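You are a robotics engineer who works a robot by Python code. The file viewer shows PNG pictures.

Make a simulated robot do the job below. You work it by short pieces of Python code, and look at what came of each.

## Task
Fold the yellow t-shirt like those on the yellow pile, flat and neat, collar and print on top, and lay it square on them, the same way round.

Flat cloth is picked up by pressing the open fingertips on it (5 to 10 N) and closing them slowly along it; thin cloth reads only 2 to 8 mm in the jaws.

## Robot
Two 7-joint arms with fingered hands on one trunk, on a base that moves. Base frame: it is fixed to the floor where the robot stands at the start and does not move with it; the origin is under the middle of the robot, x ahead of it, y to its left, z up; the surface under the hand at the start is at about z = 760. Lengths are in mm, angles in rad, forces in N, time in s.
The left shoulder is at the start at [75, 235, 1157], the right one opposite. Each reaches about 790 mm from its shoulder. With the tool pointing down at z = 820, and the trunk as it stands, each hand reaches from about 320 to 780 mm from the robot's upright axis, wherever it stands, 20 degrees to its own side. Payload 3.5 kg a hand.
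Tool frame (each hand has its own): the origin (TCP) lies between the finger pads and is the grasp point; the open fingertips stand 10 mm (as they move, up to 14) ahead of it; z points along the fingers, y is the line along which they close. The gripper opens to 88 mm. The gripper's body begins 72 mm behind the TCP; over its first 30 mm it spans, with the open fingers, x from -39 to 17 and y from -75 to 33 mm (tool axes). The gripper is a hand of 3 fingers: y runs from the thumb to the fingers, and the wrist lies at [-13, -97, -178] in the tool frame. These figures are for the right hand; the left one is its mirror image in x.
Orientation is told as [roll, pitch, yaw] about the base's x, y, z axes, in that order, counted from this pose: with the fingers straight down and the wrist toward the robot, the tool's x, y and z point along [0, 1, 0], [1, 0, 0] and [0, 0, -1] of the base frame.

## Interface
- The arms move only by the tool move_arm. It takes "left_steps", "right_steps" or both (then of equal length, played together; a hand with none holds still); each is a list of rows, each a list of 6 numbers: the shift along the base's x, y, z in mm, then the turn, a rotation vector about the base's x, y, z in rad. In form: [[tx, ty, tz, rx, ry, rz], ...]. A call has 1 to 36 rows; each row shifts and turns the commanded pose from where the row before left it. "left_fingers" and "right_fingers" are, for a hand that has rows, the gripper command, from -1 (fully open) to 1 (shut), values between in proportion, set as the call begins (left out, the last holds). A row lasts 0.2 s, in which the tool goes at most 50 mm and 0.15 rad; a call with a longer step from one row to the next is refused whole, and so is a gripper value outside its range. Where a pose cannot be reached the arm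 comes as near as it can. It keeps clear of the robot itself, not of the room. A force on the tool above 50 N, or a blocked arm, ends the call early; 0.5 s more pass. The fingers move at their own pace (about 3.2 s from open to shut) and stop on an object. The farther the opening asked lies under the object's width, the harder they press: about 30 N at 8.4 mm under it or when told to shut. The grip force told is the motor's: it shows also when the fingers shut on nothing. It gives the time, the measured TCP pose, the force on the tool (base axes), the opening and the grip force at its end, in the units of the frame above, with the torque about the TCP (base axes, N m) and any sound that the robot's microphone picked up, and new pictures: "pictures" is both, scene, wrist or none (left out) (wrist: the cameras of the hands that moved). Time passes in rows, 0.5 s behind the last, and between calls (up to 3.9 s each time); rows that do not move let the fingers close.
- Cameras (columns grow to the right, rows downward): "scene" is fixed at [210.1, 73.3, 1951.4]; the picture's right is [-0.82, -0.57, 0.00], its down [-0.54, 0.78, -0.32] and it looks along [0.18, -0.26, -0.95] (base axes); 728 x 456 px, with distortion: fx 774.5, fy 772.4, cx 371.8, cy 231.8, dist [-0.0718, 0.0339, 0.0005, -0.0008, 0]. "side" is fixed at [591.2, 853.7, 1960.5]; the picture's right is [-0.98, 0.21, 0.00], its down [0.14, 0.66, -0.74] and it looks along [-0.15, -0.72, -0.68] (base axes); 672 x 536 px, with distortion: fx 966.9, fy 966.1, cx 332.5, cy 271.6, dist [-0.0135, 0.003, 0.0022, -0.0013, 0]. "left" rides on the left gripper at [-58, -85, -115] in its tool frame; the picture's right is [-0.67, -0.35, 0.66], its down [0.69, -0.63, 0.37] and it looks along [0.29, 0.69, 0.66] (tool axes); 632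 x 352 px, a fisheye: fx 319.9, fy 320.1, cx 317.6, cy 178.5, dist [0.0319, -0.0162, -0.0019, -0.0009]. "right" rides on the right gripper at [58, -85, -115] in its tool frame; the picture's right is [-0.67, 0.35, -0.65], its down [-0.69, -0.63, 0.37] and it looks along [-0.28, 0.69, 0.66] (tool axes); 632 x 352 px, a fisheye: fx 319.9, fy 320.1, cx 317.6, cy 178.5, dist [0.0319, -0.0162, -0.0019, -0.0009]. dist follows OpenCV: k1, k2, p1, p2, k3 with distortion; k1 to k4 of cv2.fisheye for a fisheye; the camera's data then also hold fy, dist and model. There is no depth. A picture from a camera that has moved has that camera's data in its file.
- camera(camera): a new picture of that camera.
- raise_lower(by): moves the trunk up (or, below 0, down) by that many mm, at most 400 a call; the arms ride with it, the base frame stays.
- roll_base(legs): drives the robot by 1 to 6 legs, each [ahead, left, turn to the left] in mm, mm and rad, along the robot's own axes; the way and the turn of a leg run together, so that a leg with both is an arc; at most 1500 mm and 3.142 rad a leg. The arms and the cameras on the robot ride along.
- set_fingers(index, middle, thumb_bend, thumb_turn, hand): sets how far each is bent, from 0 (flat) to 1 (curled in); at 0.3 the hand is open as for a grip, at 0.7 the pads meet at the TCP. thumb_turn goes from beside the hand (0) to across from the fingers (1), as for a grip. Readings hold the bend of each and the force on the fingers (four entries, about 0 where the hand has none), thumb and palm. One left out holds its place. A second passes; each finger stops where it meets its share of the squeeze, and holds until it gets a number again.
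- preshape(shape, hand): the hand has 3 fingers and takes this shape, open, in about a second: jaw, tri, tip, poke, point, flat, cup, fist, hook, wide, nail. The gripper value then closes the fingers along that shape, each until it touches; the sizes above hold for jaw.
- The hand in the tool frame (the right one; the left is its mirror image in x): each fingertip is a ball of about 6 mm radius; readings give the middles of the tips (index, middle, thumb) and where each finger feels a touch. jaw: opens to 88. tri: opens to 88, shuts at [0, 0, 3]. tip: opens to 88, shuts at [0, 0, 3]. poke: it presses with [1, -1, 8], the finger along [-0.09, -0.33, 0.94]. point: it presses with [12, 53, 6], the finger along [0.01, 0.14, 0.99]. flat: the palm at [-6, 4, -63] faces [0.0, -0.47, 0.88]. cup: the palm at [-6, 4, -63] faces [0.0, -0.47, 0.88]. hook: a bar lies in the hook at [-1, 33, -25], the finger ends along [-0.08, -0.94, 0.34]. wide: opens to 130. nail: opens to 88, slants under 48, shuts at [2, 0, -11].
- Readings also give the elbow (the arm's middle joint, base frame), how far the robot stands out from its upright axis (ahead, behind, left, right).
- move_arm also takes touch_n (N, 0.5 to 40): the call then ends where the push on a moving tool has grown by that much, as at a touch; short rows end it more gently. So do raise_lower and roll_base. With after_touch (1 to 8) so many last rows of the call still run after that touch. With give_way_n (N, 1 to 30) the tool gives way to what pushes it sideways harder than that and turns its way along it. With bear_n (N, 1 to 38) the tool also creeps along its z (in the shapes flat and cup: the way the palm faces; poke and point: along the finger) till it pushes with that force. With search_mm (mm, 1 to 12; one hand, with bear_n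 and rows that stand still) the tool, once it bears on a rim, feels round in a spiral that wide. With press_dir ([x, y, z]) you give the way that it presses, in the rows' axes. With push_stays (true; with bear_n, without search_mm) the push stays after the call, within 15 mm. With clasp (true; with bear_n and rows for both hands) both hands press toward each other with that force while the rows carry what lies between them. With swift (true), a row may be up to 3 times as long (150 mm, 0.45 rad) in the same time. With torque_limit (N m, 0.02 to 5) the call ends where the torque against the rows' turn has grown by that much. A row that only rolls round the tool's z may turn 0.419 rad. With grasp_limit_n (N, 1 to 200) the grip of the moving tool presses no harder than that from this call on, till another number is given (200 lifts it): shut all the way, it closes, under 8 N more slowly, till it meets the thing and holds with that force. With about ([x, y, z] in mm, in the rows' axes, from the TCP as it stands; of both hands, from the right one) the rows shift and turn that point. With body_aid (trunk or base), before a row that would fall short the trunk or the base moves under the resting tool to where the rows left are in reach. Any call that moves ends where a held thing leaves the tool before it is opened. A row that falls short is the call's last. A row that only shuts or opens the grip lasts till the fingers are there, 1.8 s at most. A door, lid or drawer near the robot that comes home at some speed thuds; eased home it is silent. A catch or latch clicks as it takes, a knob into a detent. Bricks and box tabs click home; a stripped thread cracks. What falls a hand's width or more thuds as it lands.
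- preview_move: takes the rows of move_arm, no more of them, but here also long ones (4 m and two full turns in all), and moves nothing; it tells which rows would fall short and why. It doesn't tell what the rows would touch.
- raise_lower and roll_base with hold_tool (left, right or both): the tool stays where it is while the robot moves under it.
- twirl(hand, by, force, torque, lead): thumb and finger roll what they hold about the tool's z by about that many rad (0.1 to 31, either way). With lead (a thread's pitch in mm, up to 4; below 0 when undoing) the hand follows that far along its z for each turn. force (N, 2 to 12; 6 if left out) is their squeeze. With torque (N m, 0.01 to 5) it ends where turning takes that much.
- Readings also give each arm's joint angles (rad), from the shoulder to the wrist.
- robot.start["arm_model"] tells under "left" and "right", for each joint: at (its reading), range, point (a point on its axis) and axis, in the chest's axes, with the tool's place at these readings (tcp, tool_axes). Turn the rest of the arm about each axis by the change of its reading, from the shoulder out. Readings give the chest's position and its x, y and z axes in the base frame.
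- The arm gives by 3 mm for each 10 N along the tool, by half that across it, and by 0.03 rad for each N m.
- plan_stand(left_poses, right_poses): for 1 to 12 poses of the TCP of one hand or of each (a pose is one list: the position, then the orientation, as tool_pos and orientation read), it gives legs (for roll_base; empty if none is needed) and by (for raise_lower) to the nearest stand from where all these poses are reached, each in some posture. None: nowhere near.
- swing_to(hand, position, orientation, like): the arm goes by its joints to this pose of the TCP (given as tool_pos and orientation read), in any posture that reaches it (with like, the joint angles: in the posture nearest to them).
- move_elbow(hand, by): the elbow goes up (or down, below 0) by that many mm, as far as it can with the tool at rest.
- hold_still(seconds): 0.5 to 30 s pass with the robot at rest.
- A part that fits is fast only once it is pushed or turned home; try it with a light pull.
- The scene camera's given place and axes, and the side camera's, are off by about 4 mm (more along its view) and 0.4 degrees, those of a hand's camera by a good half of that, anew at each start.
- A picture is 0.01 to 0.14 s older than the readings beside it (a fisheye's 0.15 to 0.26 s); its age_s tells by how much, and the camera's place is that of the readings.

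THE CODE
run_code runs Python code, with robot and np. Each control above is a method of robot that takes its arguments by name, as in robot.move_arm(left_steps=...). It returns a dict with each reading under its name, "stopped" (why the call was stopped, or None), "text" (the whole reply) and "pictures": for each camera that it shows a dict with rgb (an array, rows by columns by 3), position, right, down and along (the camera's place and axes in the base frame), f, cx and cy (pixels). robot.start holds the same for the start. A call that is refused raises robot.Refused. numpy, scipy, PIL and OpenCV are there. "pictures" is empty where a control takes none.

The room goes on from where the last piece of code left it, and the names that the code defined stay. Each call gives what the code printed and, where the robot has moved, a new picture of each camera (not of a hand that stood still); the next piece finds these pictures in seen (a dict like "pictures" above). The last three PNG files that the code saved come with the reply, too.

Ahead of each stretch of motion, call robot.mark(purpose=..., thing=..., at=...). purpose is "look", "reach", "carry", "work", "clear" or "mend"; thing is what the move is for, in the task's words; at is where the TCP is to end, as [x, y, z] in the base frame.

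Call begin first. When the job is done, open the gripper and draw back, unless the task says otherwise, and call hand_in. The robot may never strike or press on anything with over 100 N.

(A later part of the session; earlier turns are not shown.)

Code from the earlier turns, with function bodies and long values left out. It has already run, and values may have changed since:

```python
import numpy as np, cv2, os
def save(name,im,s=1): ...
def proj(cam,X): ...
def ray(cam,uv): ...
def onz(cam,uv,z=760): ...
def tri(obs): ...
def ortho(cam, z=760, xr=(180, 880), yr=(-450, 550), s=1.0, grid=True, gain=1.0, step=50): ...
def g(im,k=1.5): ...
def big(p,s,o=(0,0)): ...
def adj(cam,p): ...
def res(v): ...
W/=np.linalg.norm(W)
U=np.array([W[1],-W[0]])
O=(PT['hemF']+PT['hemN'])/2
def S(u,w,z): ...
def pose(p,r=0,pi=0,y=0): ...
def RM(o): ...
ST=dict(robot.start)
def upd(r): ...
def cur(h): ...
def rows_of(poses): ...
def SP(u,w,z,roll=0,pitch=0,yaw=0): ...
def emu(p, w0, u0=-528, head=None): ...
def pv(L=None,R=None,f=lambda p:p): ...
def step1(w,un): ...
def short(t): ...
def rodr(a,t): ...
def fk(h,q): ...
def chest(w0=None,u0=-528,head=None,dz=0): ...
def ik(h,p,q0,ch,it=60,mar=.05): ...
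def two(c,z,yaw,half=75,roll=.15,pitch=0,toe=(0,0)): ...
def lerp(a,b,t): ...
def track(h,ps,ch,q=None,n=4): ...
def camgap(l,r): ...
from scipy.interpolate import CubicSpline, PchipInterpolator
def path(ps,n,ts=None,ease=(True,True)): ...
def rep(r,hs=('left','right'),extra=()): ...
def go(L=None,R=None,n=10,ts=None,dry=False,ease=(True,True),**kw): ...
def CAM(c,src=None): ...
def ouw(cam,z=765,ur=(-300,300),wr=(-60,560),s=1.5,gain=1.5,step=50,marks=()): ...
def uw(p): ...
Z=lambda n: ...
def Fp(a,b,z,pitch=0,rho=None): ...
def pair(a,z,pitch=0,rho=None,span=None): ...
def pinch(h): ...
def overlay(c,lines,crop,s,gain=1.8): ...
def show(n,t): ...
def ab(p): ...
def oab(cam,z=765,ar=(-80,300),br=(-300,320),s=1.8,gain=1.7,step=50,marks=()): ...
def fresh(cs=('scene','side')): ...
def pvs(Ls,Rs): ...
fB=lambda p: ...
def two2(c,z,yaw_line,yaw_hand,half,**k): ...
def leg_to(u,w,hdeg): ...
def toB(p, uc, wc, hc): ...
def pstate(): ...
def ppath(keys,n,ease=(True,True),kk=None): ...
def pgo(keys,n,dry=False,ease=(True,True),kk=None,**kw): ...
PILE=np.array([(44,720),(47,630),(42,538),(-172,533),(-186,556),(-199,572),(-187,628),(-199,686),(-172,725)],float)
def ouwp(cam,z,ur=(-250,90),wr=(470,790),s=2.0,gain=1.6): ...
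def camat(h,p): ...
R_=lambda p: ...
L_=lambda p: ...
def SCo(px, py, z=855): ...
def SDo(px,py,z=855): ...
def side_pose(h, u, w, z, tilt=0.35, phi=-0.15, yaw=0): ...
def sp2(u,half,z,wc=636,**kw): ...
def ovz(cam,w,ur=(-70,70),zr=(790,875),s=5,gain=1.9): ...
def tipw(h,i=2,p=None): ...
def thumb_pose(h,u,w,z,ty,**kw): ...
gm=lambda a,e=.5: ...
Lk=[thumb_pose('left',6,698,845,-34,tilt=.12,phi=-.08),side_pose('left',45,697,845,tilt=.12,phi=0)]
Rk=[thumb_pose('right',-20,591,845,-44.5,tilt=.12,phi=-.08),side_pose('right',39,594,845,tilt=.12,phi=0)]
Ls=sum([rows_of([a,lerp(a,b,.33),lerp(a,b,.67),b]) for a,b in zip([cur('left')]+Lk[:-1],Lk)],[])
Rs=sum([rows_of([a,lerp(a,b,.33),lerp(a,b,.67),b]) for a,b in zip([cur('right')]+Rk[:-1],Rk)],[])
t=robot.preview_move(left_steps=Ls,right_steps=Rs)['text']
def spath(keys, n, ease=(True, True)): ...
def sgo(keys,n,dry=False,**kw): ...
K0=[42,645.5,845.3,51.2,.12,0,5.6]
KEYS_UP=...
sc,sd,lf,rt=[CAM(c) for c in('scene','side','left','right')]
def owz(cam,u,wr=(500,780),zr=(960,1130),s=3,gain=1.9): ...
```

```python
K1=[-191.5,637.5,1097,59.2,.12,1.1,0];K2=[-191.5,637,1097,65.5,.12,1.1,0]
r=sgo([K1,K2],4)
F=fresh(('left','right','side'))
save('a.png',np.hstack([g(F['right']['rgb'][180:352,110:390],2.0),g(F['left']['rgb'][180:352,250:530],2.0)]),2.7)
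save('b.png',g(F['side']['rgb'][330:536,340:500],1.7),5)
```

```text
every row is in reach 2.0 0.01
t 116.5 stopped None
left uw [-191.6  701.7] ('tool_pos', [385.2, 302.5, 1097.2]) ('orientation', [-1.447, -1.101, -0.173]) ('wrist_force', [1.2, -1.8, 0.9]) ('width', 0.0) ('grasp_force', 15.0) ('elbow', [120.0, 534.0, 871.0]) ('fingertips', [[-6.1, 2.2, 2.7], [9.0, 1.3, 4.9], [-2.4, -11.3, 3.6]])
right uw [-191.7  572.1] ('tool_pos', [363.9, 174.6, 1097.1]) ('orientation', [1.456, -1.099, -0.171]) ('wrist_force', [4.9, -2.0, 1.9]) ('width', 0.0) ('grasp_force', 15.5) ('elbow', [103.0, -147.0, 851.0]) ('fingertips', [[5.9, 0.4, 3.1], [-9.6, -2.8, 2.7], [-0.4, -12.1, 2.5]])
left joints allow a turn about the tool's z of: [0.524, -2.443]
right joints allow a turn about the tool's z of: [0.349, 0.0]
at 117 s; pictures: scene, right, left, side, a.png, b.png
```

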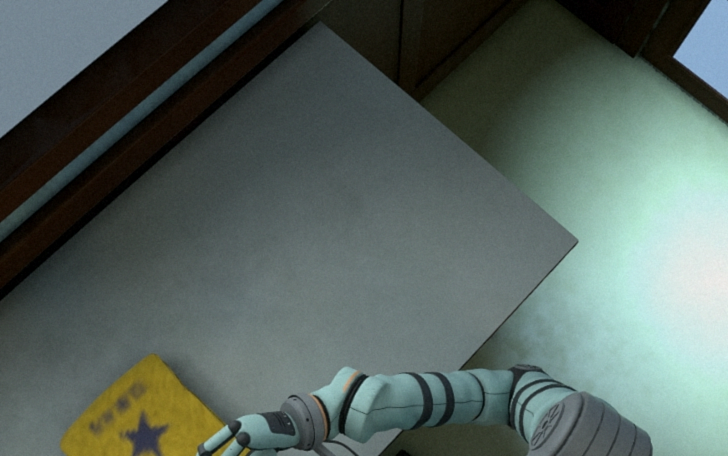

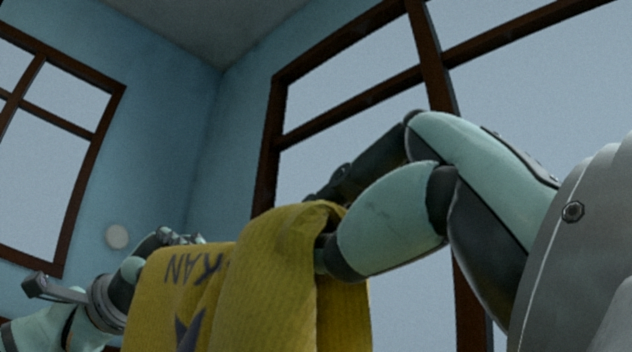

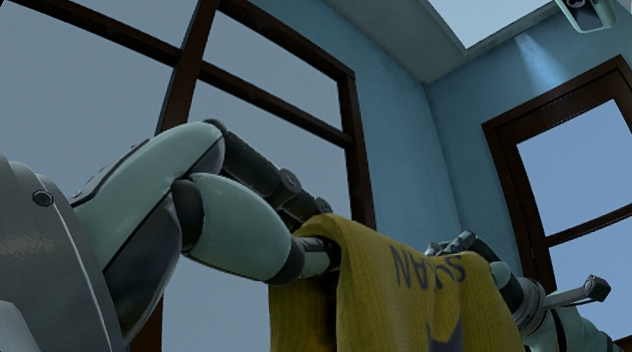

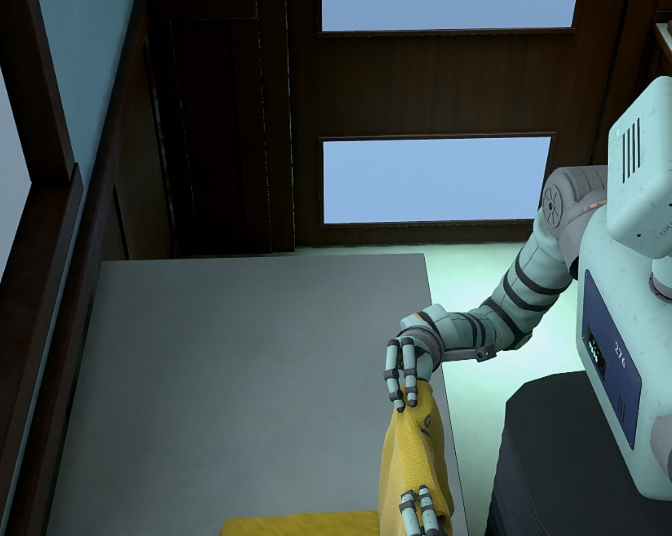

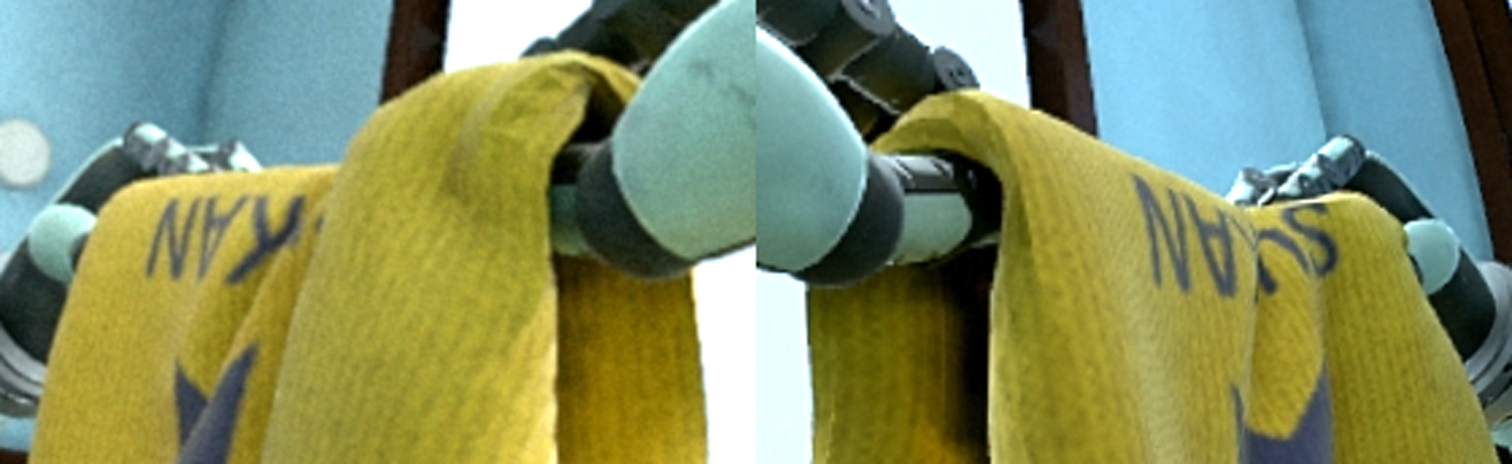

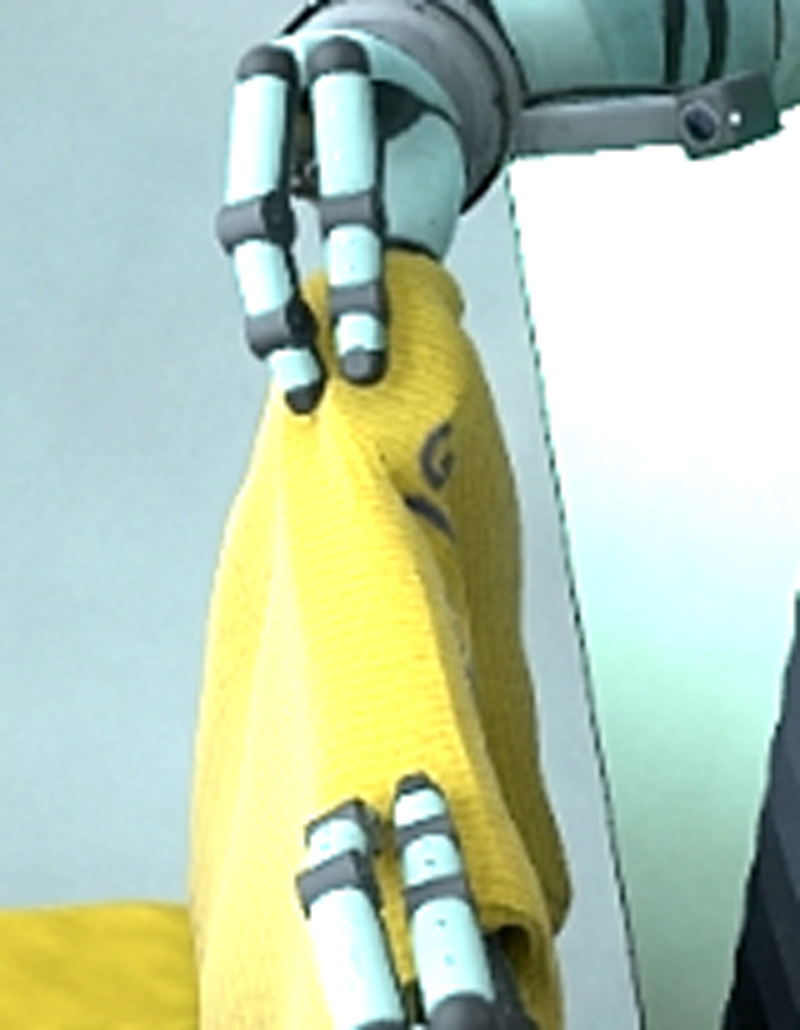

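```python
sd=CAM('side')
for z in(880,950,1020): print(z,uw(onz(sd,(378,530),z)[0]).round(),uw(onz(sd,(453,510),z)[0]).round())
WC=635.5
K2=[-191.6,637,1097,65,.12,1.1,0]
for tl,ph in((.12,1.1),(0,1.1),(-.1,1.1),(0,.9)):
    KL=[K2,[-222,WC,1085,66,tl,ph,0],[-226,WC,1050,66,tl,ph,0],[-170,WC,1000,66,.05,.85,0],[-100,WC,938,66,.1,.55,0],[-40,WC,890,66,.12,.25,0],[5,WC,862,66,.12,.08,0],[44,WC,850,66,.12,0,0]]
    sgo(KL,34,dry=True)
```

```text
880 [-161.  602.] [-260.  577.]
950 [-155.  646.] [-248.  622.]
1020 [-150.  690.] [-237.  668.]
every row is in reach 17.0 0.07
every row is in reach 17.0 0.06
every row is in reach 17.0 0.07
every row is in reach 18.0 0.07
at 117 s; pictures: scene, side
```

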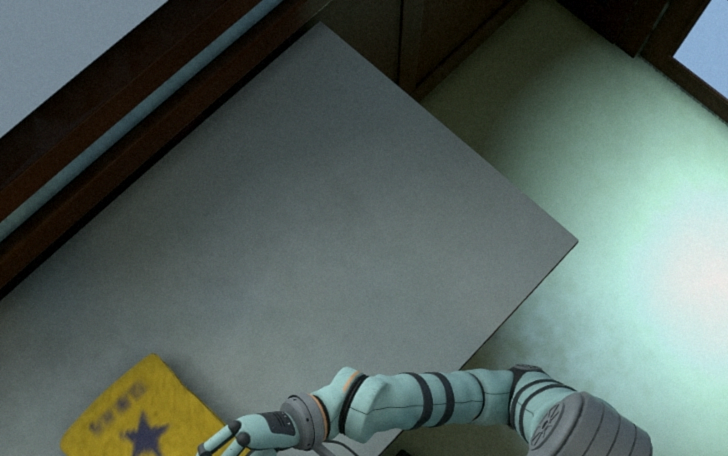

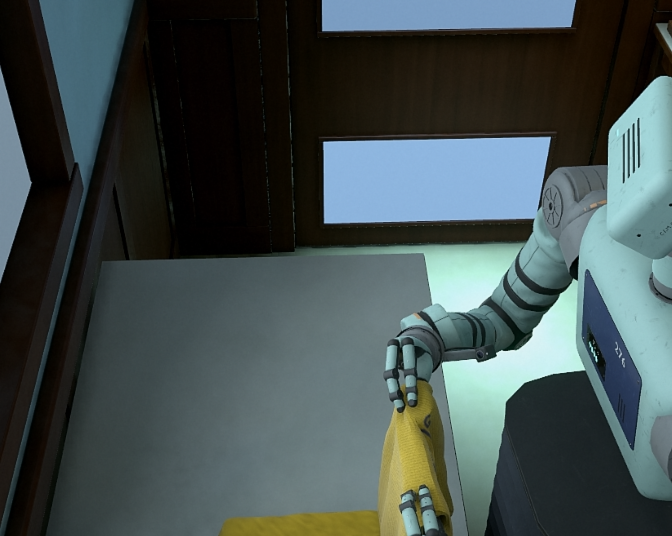

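```python
KL=[K2,[-222,WC,1085,66,.08,1.05,0],[-226,WC,1052,66.5,.08,1.0,0],[-170,WC,1002,66.5,.08,.85,0],[-100,WC,940,66.5,.1,.55,0],[-40,WC,892,66.5,.12,.25,0],[2,WC,864,66.5,.12,.08,0],[32,WC,851,66.5,.12,0,0]]
robot.mark(purpose='mend',thing='folded yellow t-shirt: lay it on the yellow pile again',at=side_pose('right',40,WC-66,848)[:3].tolist())
r=sgo(KL,32)
F=fresh(('left','right','side','scene'))
save('a.png',np.vstack([np.hstack([ouwp(F['right'],850),ouwp(F['left'],850)]),np.hstack([ouwp(CAM('scene',F),850),ouwp(CAM('side',F),850)])]))
save('b.png',g(F['scene']['rgb'][310:456,0:290],1.8),5)
```

```text
every row is in reach 18.0 0.06
t 123.9 stopped None
left uw [ 32.  702.2] ('tool_pos', [605.9, 266.5, 849.7]) ('orientation', [-1.452, -0.003, -0.161]) ('wrist_force', [0.5, -3.5, 0.7]) ('width', 0.0) ('grasp_force', 14.7) ('elbow', [259.0, 508.0, 918.0]) ('fingertips', [[-6.1, 2.2, 2.7], [9.0, 1.3, 4.9], [-0.1, -11.0, 3.4]])
right uw [ 32.  568.5] ('tool_pos', [584.0, 134.6, 850.5]) ('orientation', [1.45, -0.009, -0.164]) ('wrist_force', [3.7, -0.3, 1.7]) ('width', 0.0) ('grasp_force', 15.0) ('elbow', [265.0, -210.0, 971.0]) ('fingertips', [[5.9, 0.4, 3.1], [-9.9, -2.0, 3.9], [-1.2, -12.5, 2.8]])
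left joints allow a turn about the tool's z of: [0.524, -1.92]
right joints allow a turn about the tool's z of: [0.0, -1.047]
at 124 s; pictures: scene, right, left, side, a.png, b.png
```

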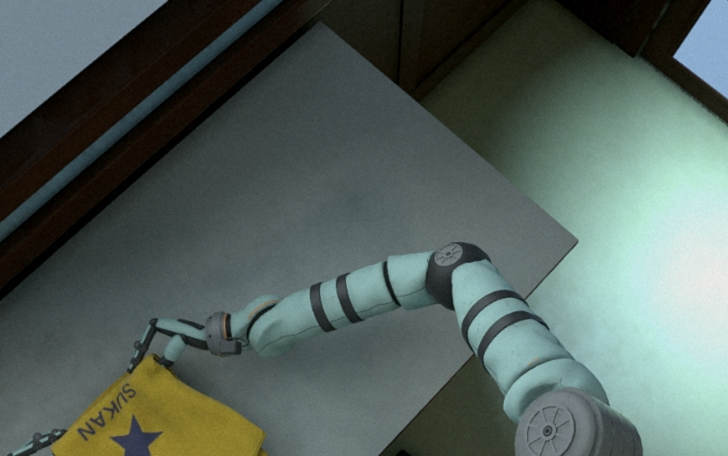

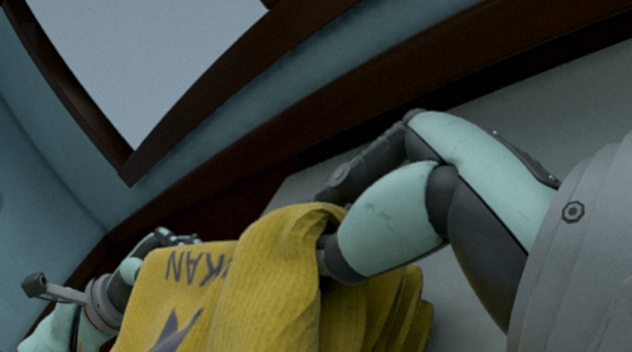

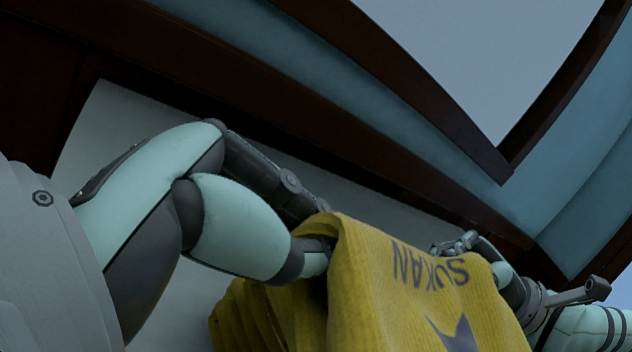

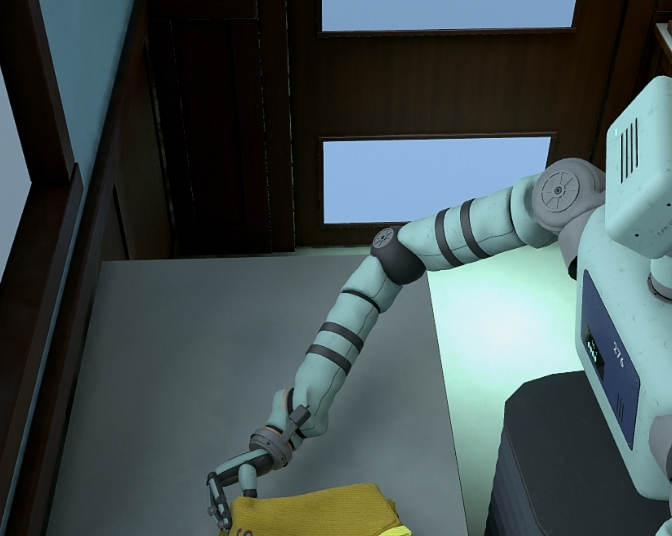

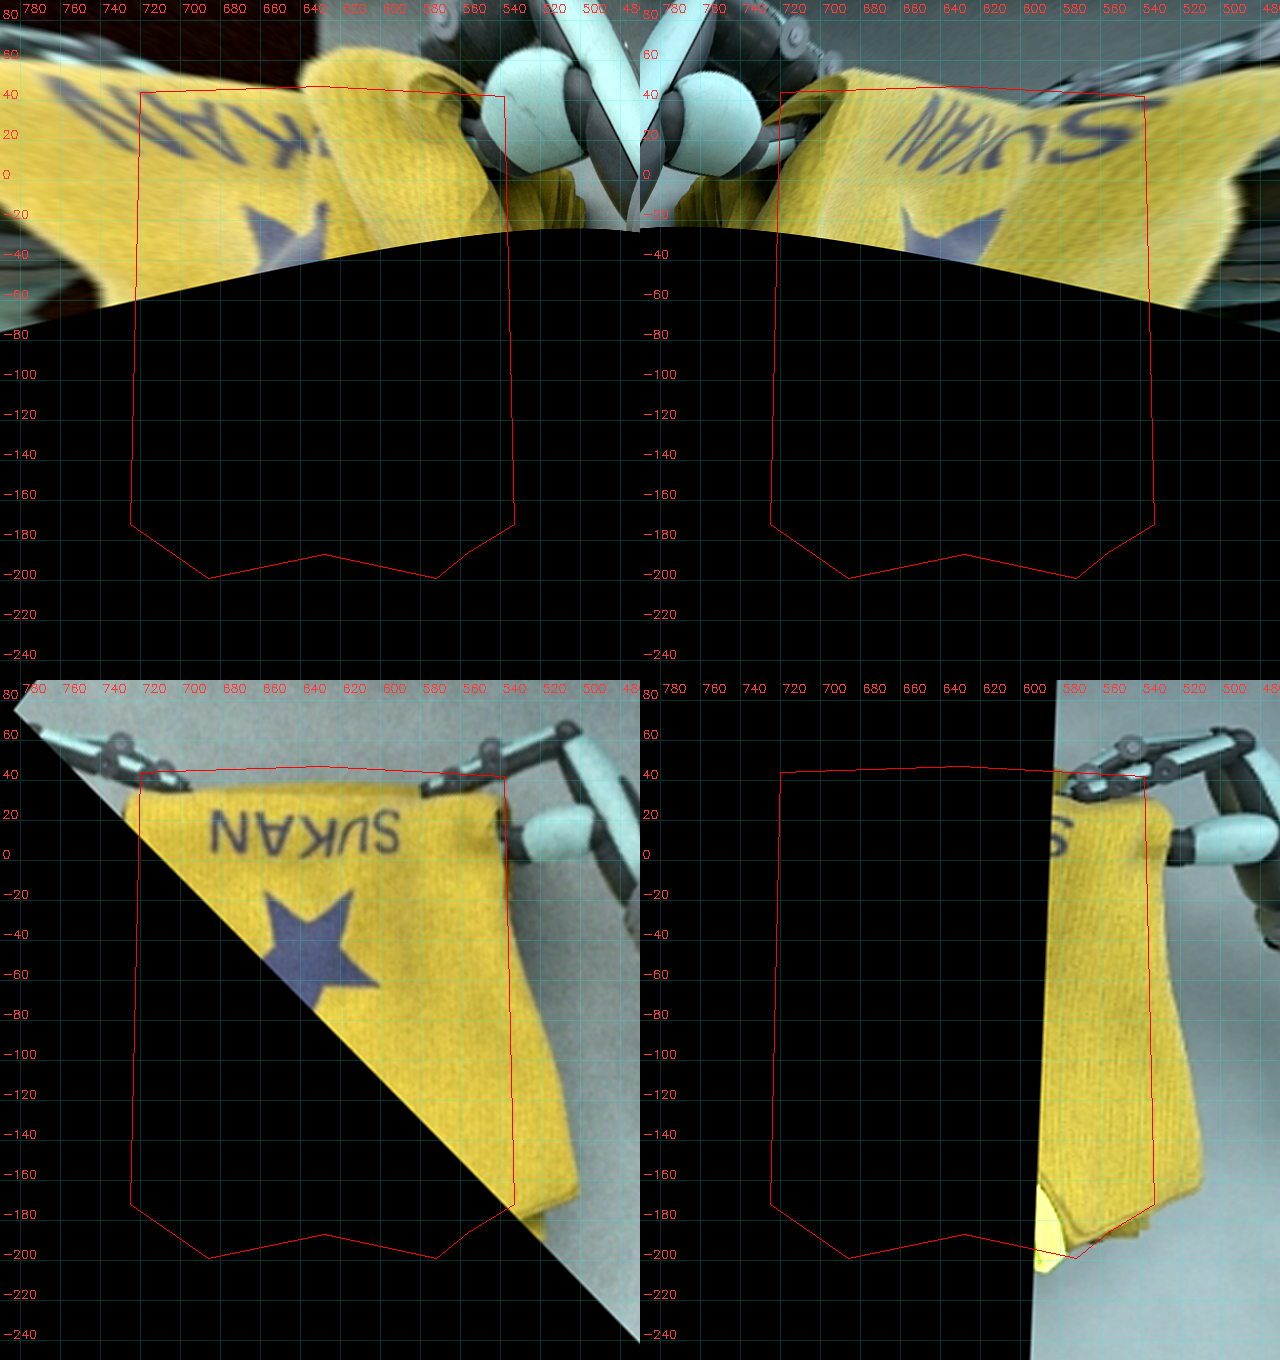

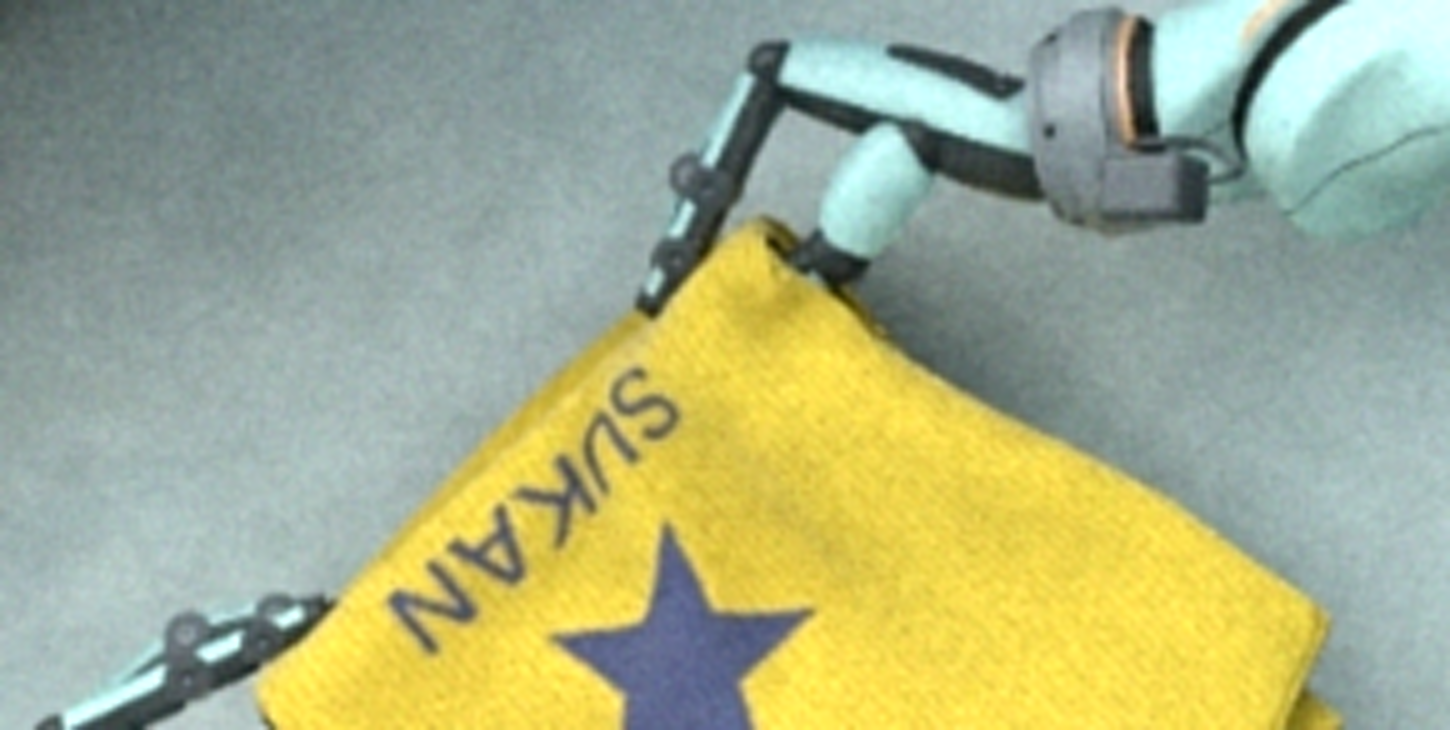

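```python
K3=[32,635.3,850,66.8,.12,0,0];K4=[40,634,843,66.8,.12,0,0]
r=sgo([K3,K4],4)
K5=[41,634,842,90,.12,0,0];K6=[41,634,846,128,.16,0,0]
Lr,Rr=spath([K4,K5,K6],9)
Lr=Z(6)+Lr;Rr=Z(6)+Rr
t=robot.preview_move(left_steps=Lr,right_steps=Rr)['text'];print(short(t))
if 'every row' in t:
    robot.mark(purpose='clear',thing='folded yellow t-shirt on the pile',at=side_pose('right',41,634-128,846)[:3].tolist())
    r=robot.move_arm(left_steps=Lr,right_steps=Rr,left_fingers=.3,right_fingers=.3);rep(r,extra=('fingertips','elbow'))
F=fresh(('left','right','side','scene'))
save('a.png',np.hstack([ouwp(CAM('scene',F),850),ouwp(CAM('side',F),850)]))
```

```text
every row is in reach 3.0 0.01
t 125.0 stopped None
left uw [ 39.6 700. ] ('tool_pos', [613.0, 263.1, 843.8]) ('orientation', [-1.449, 0.0, -0.168]) ('wrist_force', [1.8, -1.5, 1.0]) ('width', 0.0) ('grasp_force', 15.0) ('elbow', [268.0, 499.0, 921.0]) ('fingertips', [[-6.1, 2.2, 2.7], [9.0, 1.3, 4.9], [-0.1, -11.0, 3.4]])
right uw [ 39.8 566.7] ('tool_pos', [591.4, 131.5, 843.3]) ('orientation', [1.452, 0.003, -0.164]) ('wrist_force', [4.2, -0.3, 1.2]) ('width', 0.0) ('grasp_force', 15.0) ('elbow', [274.0, -205.0, 978.0]) ('fingertips', [[5.9, 0.4, 3.1], [-9.9, -2.0, 3.9], [-1.2, -12.5, 2.8]])
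left joints allow a turn about the tool's z of: [0.524, -1.745]
right joints allow a turn about the tool's z of: [0.175, -0.873]
every row is in reach
t 129.9 stopped None
left uw [ 40.7 763. ] ('tool_pos', [624.4, 325.0, 845.7]) ('orientation', [-1.408, -0.002, -0.166]) ('wrist_force', [2.0, -0.5, 1.5]) ('width', 29.4) ('grasp_force', 0.1) ('fingertips', [[-4.9, 21.4, 2.8], [9.4, 20.7, 3.4], [0.3, -21.5, 3.5]]) ('elbow', [277.0, 514.0, 936.0])
right uw [ 40.8 505.9] ('tool_pos', [582.5, 71.4, 845.9]) ('orientation', [1.412, 0.002, -0.166]) ('wrist_force', [4.8, -3.6, 2.3]) ('width', 30.1) ('grasp_force', 0.0) ('fingertips', [[5.2, 22.4, 3.5], [-8.9, 22.6, 3.7], [-0.6, -21.7, 2.9]]) ('elbow', [262.0, -249.0, 1004.0])
left joints allow a turn about the tool's z of: [0.349, -1.571]
right joints allow a turn about the tool's z of: [2.269, -1.047]
at 130 s; pictures: scene, right, left, side, a.png
```

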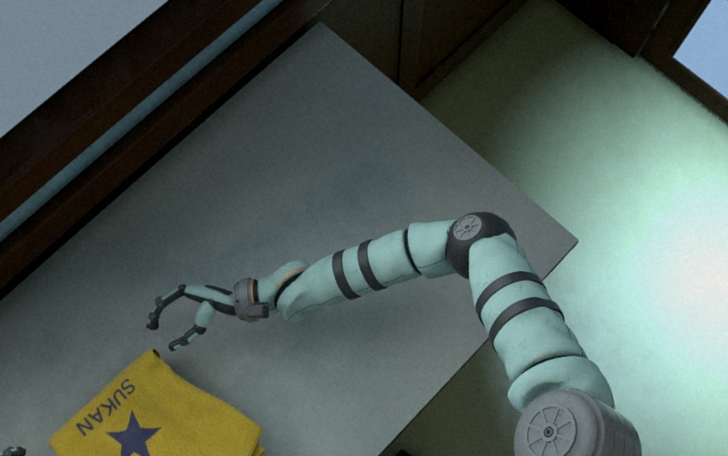

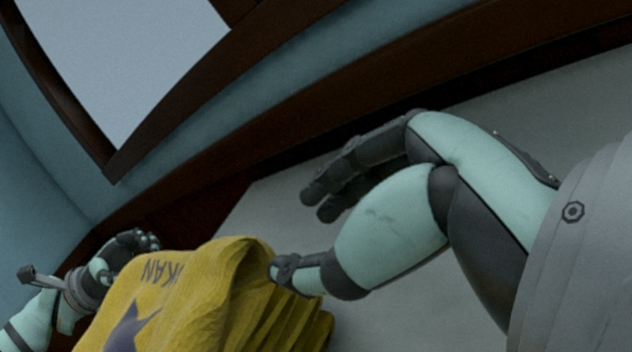

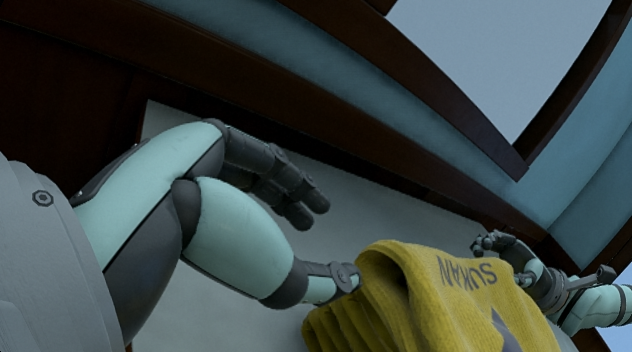

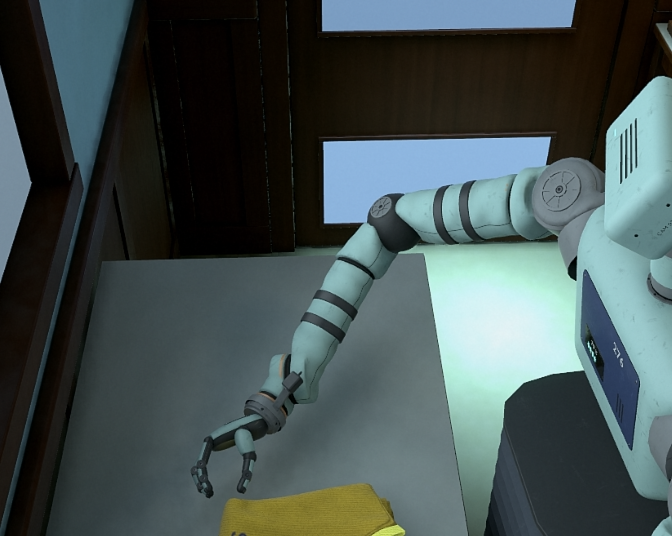

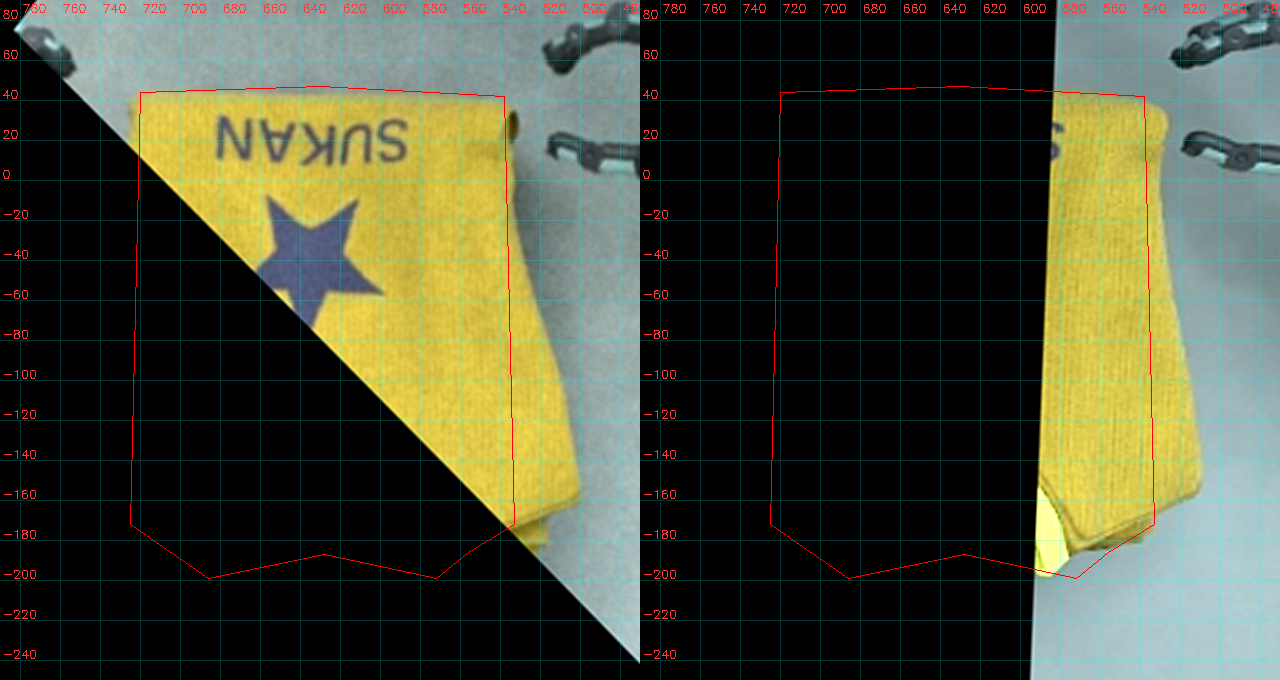

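```python
P=fresh(('scene','side','left','right'))
a=ouwp(CAM('scene',P),848);b=ouwp(CAM('side',P),848)
save('a.png',np.hstack([a,b]))
save('b.png',np.vstack([g(P['left']['rgb'],1.3),g(P['right']['rgb'],1.3)]),1.5)
save('c.png',g(P['side']['rgb'],1.3),1.6)
print(ST['left_fingertips'],ST['right_fingertips'],ST['right_opening'] if 'right_opening' in ST else '')
print(PILE)
```

```text
[[-4.9, 21.4, 2.8], [9.4, 20.7, 3.4], [0.3, -21.5, 3.5]] [[5.2, 22.4, 3.5], [-8.9, 22.6, 3.7], [-0.6, -21.7, 2.9]] 
[[  44.  720.]
 [  47.  630.]
 [  42.  538.]
 [-172.  533.]
 [-186.  556.]
 [-199.  572.]
 [-187.  628.]
 [-199.  686.]
 [-172.  725.]]
at 130 s; pictures: a.png, b.png, c.png
```

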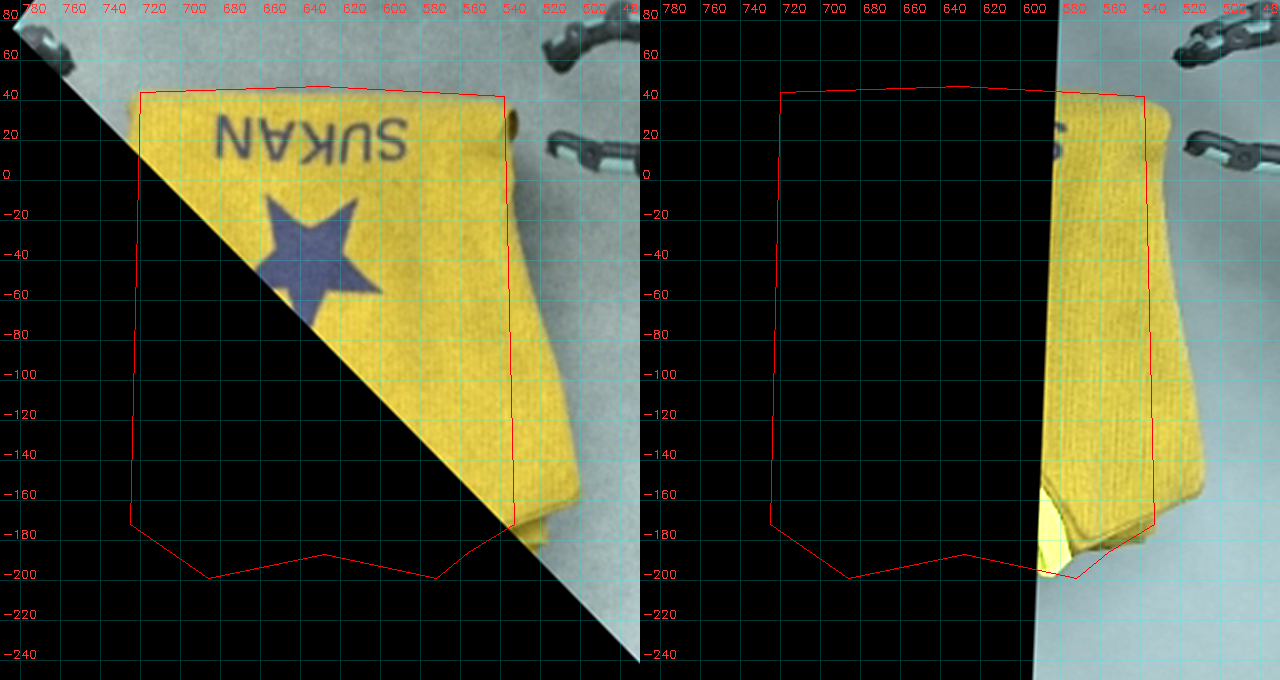

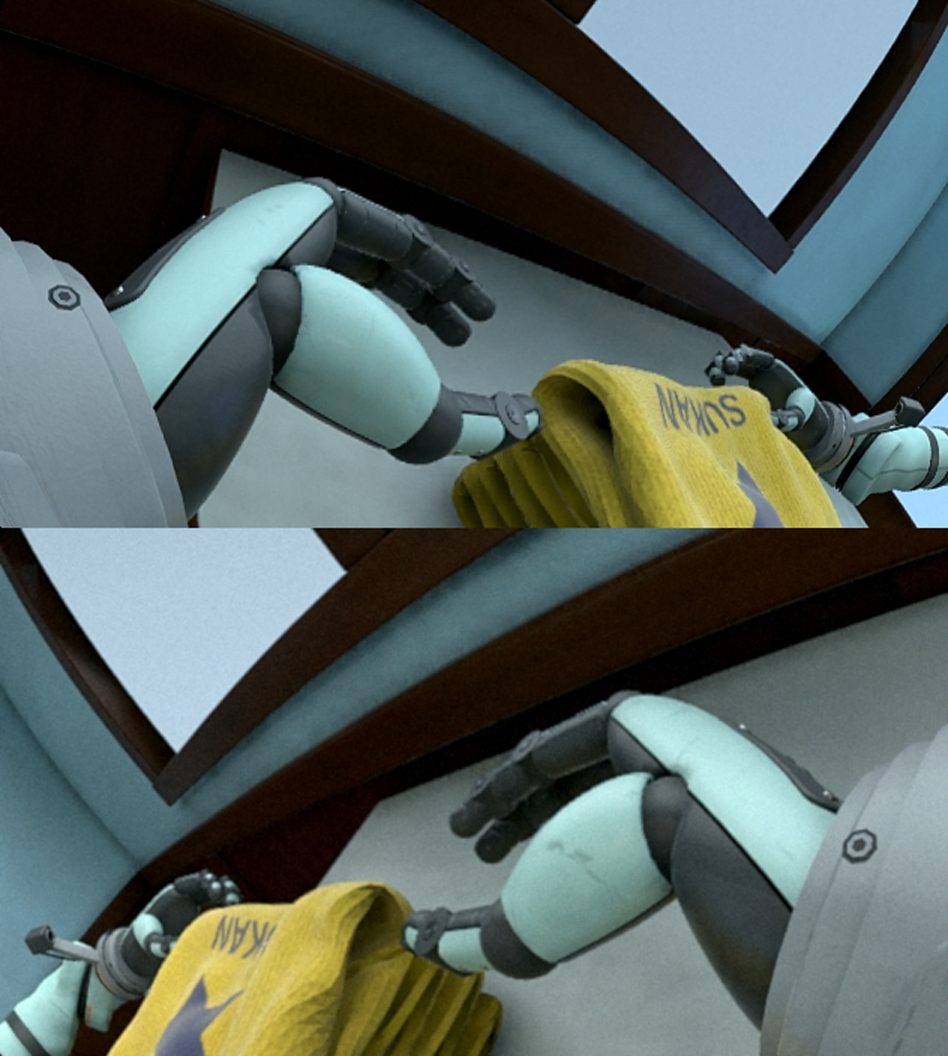

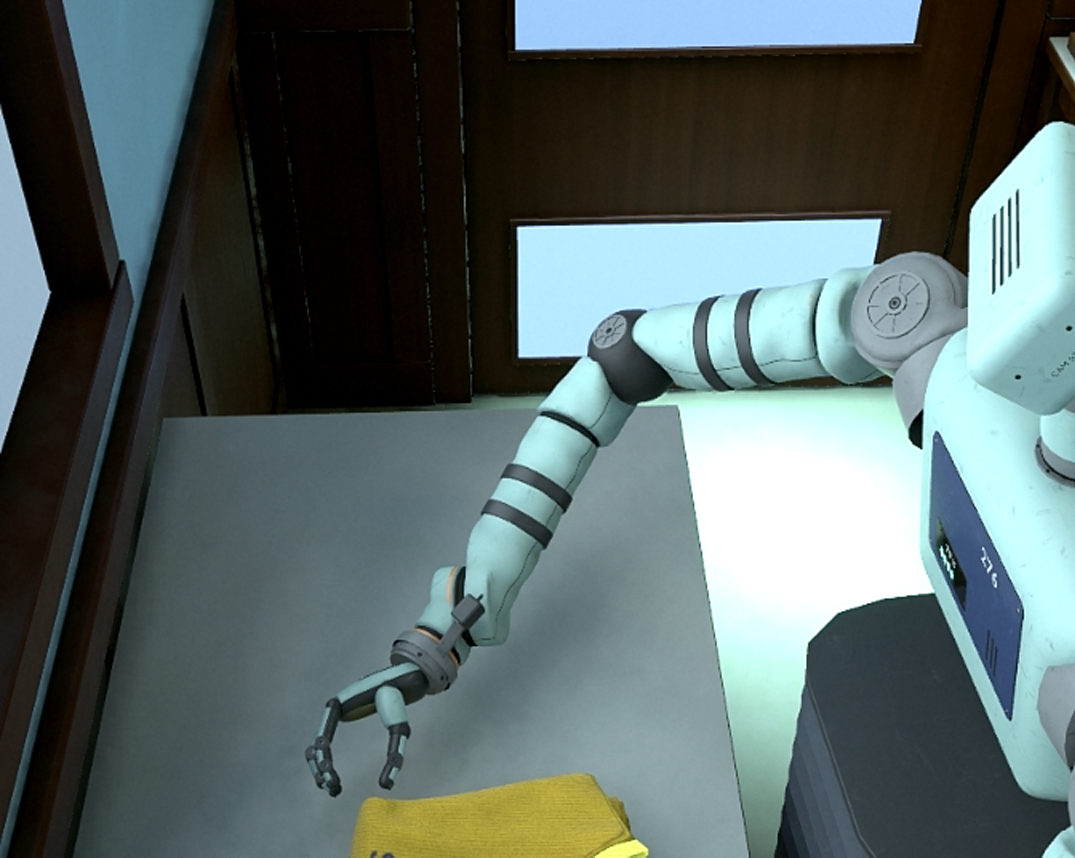

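```python
vL=SP(-150,760,990,-.05,.05,-.15);vR=SP(-165,455,915,0.15,0,.5)
mL=SP(15,790,900,-1.1,0,0);mR=SP(10,475,880,1.15,0,0.05)
go([mL,vL],[mR,vR],n=16,dry=True)
for p in path([cur('left'),mL,vL],16)[::2]: print(uw(p[:3]).round(0),p[2].round(0),p[3:].round(2))
```

```text
{'left_steps': (np.float64(22.0), np.float64(0.107)), 'right_steps': (np.float64(19.0), np.float64(0.106))}
every row is in reach
left fingertips at the last pose, as now bent (base frame): [[454.0, 342.0, 986.0], [459.0, 355.0, 985.0], [415.0, 360.0, 988.0]]
right fingertips at the last pose, as now bent (base frame): [[390.0, 68.0, 912.0], [395.0, 55.0, 910.0], [350.0, 48.0, 912.0]]
[ 41. 763.] 846.0 [-1.41 -0.   -0.17]
[ 36. 772.] 860.0 [-1.34 -0.   -0.17]
[ 20. 789.] 891.0 [-1.16 -0.   -0.16]
[  1. 788.] 917.0 [-0.95 -0.   -0.19]
[-24. 783.] 940.0 [-0.74 -0.   -0.22]
[-55. 778.] 961.0 [-0.53  0.01 -0.25]
[-93. 771.] 977.0 [-0.32  0.02 -0.28]
[-132.  764.] 987.0 [-0.13  0.04 -0.31]
[-150.  760.] 990.0 [-0.05  0.05 -0.31]
at 130 s; pictures: scene, side
```

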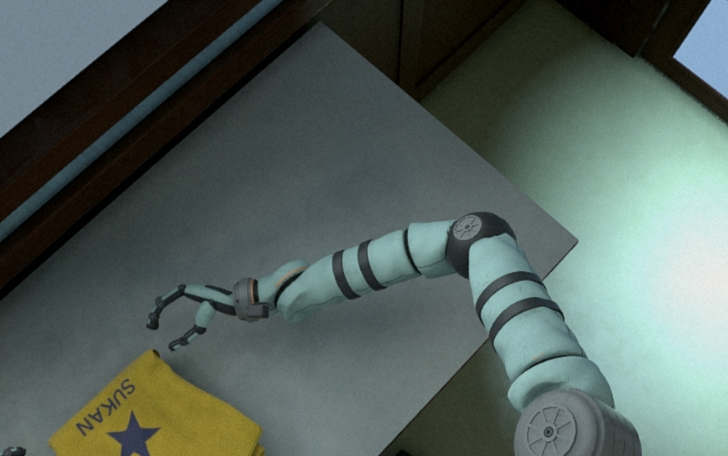

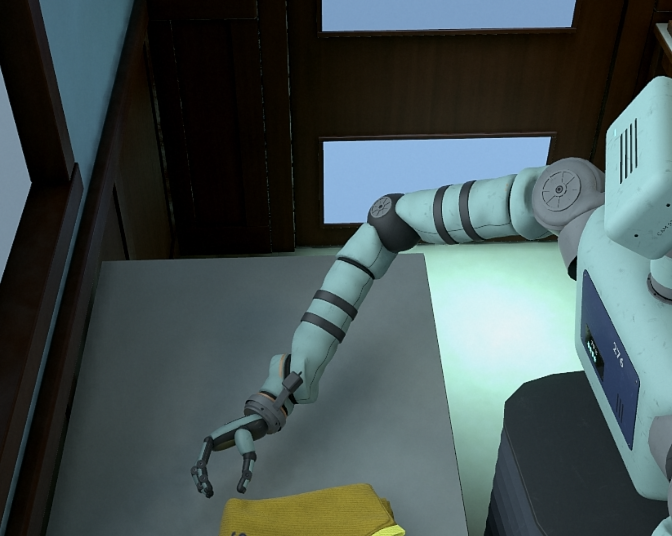

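```python
robot.mark(purpose="clear",thing="folded yellow t-shirt",at=[float(x) for x in vL[:3]])
r=go([mL,vL],[mR,vR],n=14,left_fingers=-0.6,right_fingers=-0.6)
robot_pics=fresh(('scene','side','left','right'));P=robot_pics
a=ouwp(CAM('left',P),845,gain=1.3);b=ouwp(CAM('right',P),845,gain=1.3)
save('a.png',np.hstack([a,b]))
save('b.png',g(P['left']['rgb'],1.3),2)
save('c.png',g(P['right']['rgb'],1.3),2)
```

```text
t 133.2 stopped None
left uw [-149.7  760.6] ('tool_pos', [436.1, 353.8, 990.1]) ('orientation', [-0.051, 0.047, -0.312]) ('wrist_force', [1.4, -0.5, -1.8]) ('width', 71.7) ('grasp_force', 0.0) ('fingertips', [[-4.8, 40.6, 2.7], [9.1, 41.8, 4.3], [-0.3, -41.8, 3.5]])
right uw [-164.8  455.7] ('tool_pos', [371.4, 55.4, 915.6]) ('orientation', [0.148, -0.002, 0.333]) ('wrist_force', [2.1, -0.2, 0.6]) ('width', 71.9) ('grasp_force', 0.0) ('fingertips', [[5.6, 40.9, 4.3], [-8.8, 41.0, 3.8], [0.6, -41.5, 3.1]])
left joints allow a turn about the tool's z of: [1.92, -1.047]
right joints allow a turn about the tool's z of: [0.698, -5.411]
at 133 s; pictures: scene, right, left, side, a.png, b.png, c.png
```

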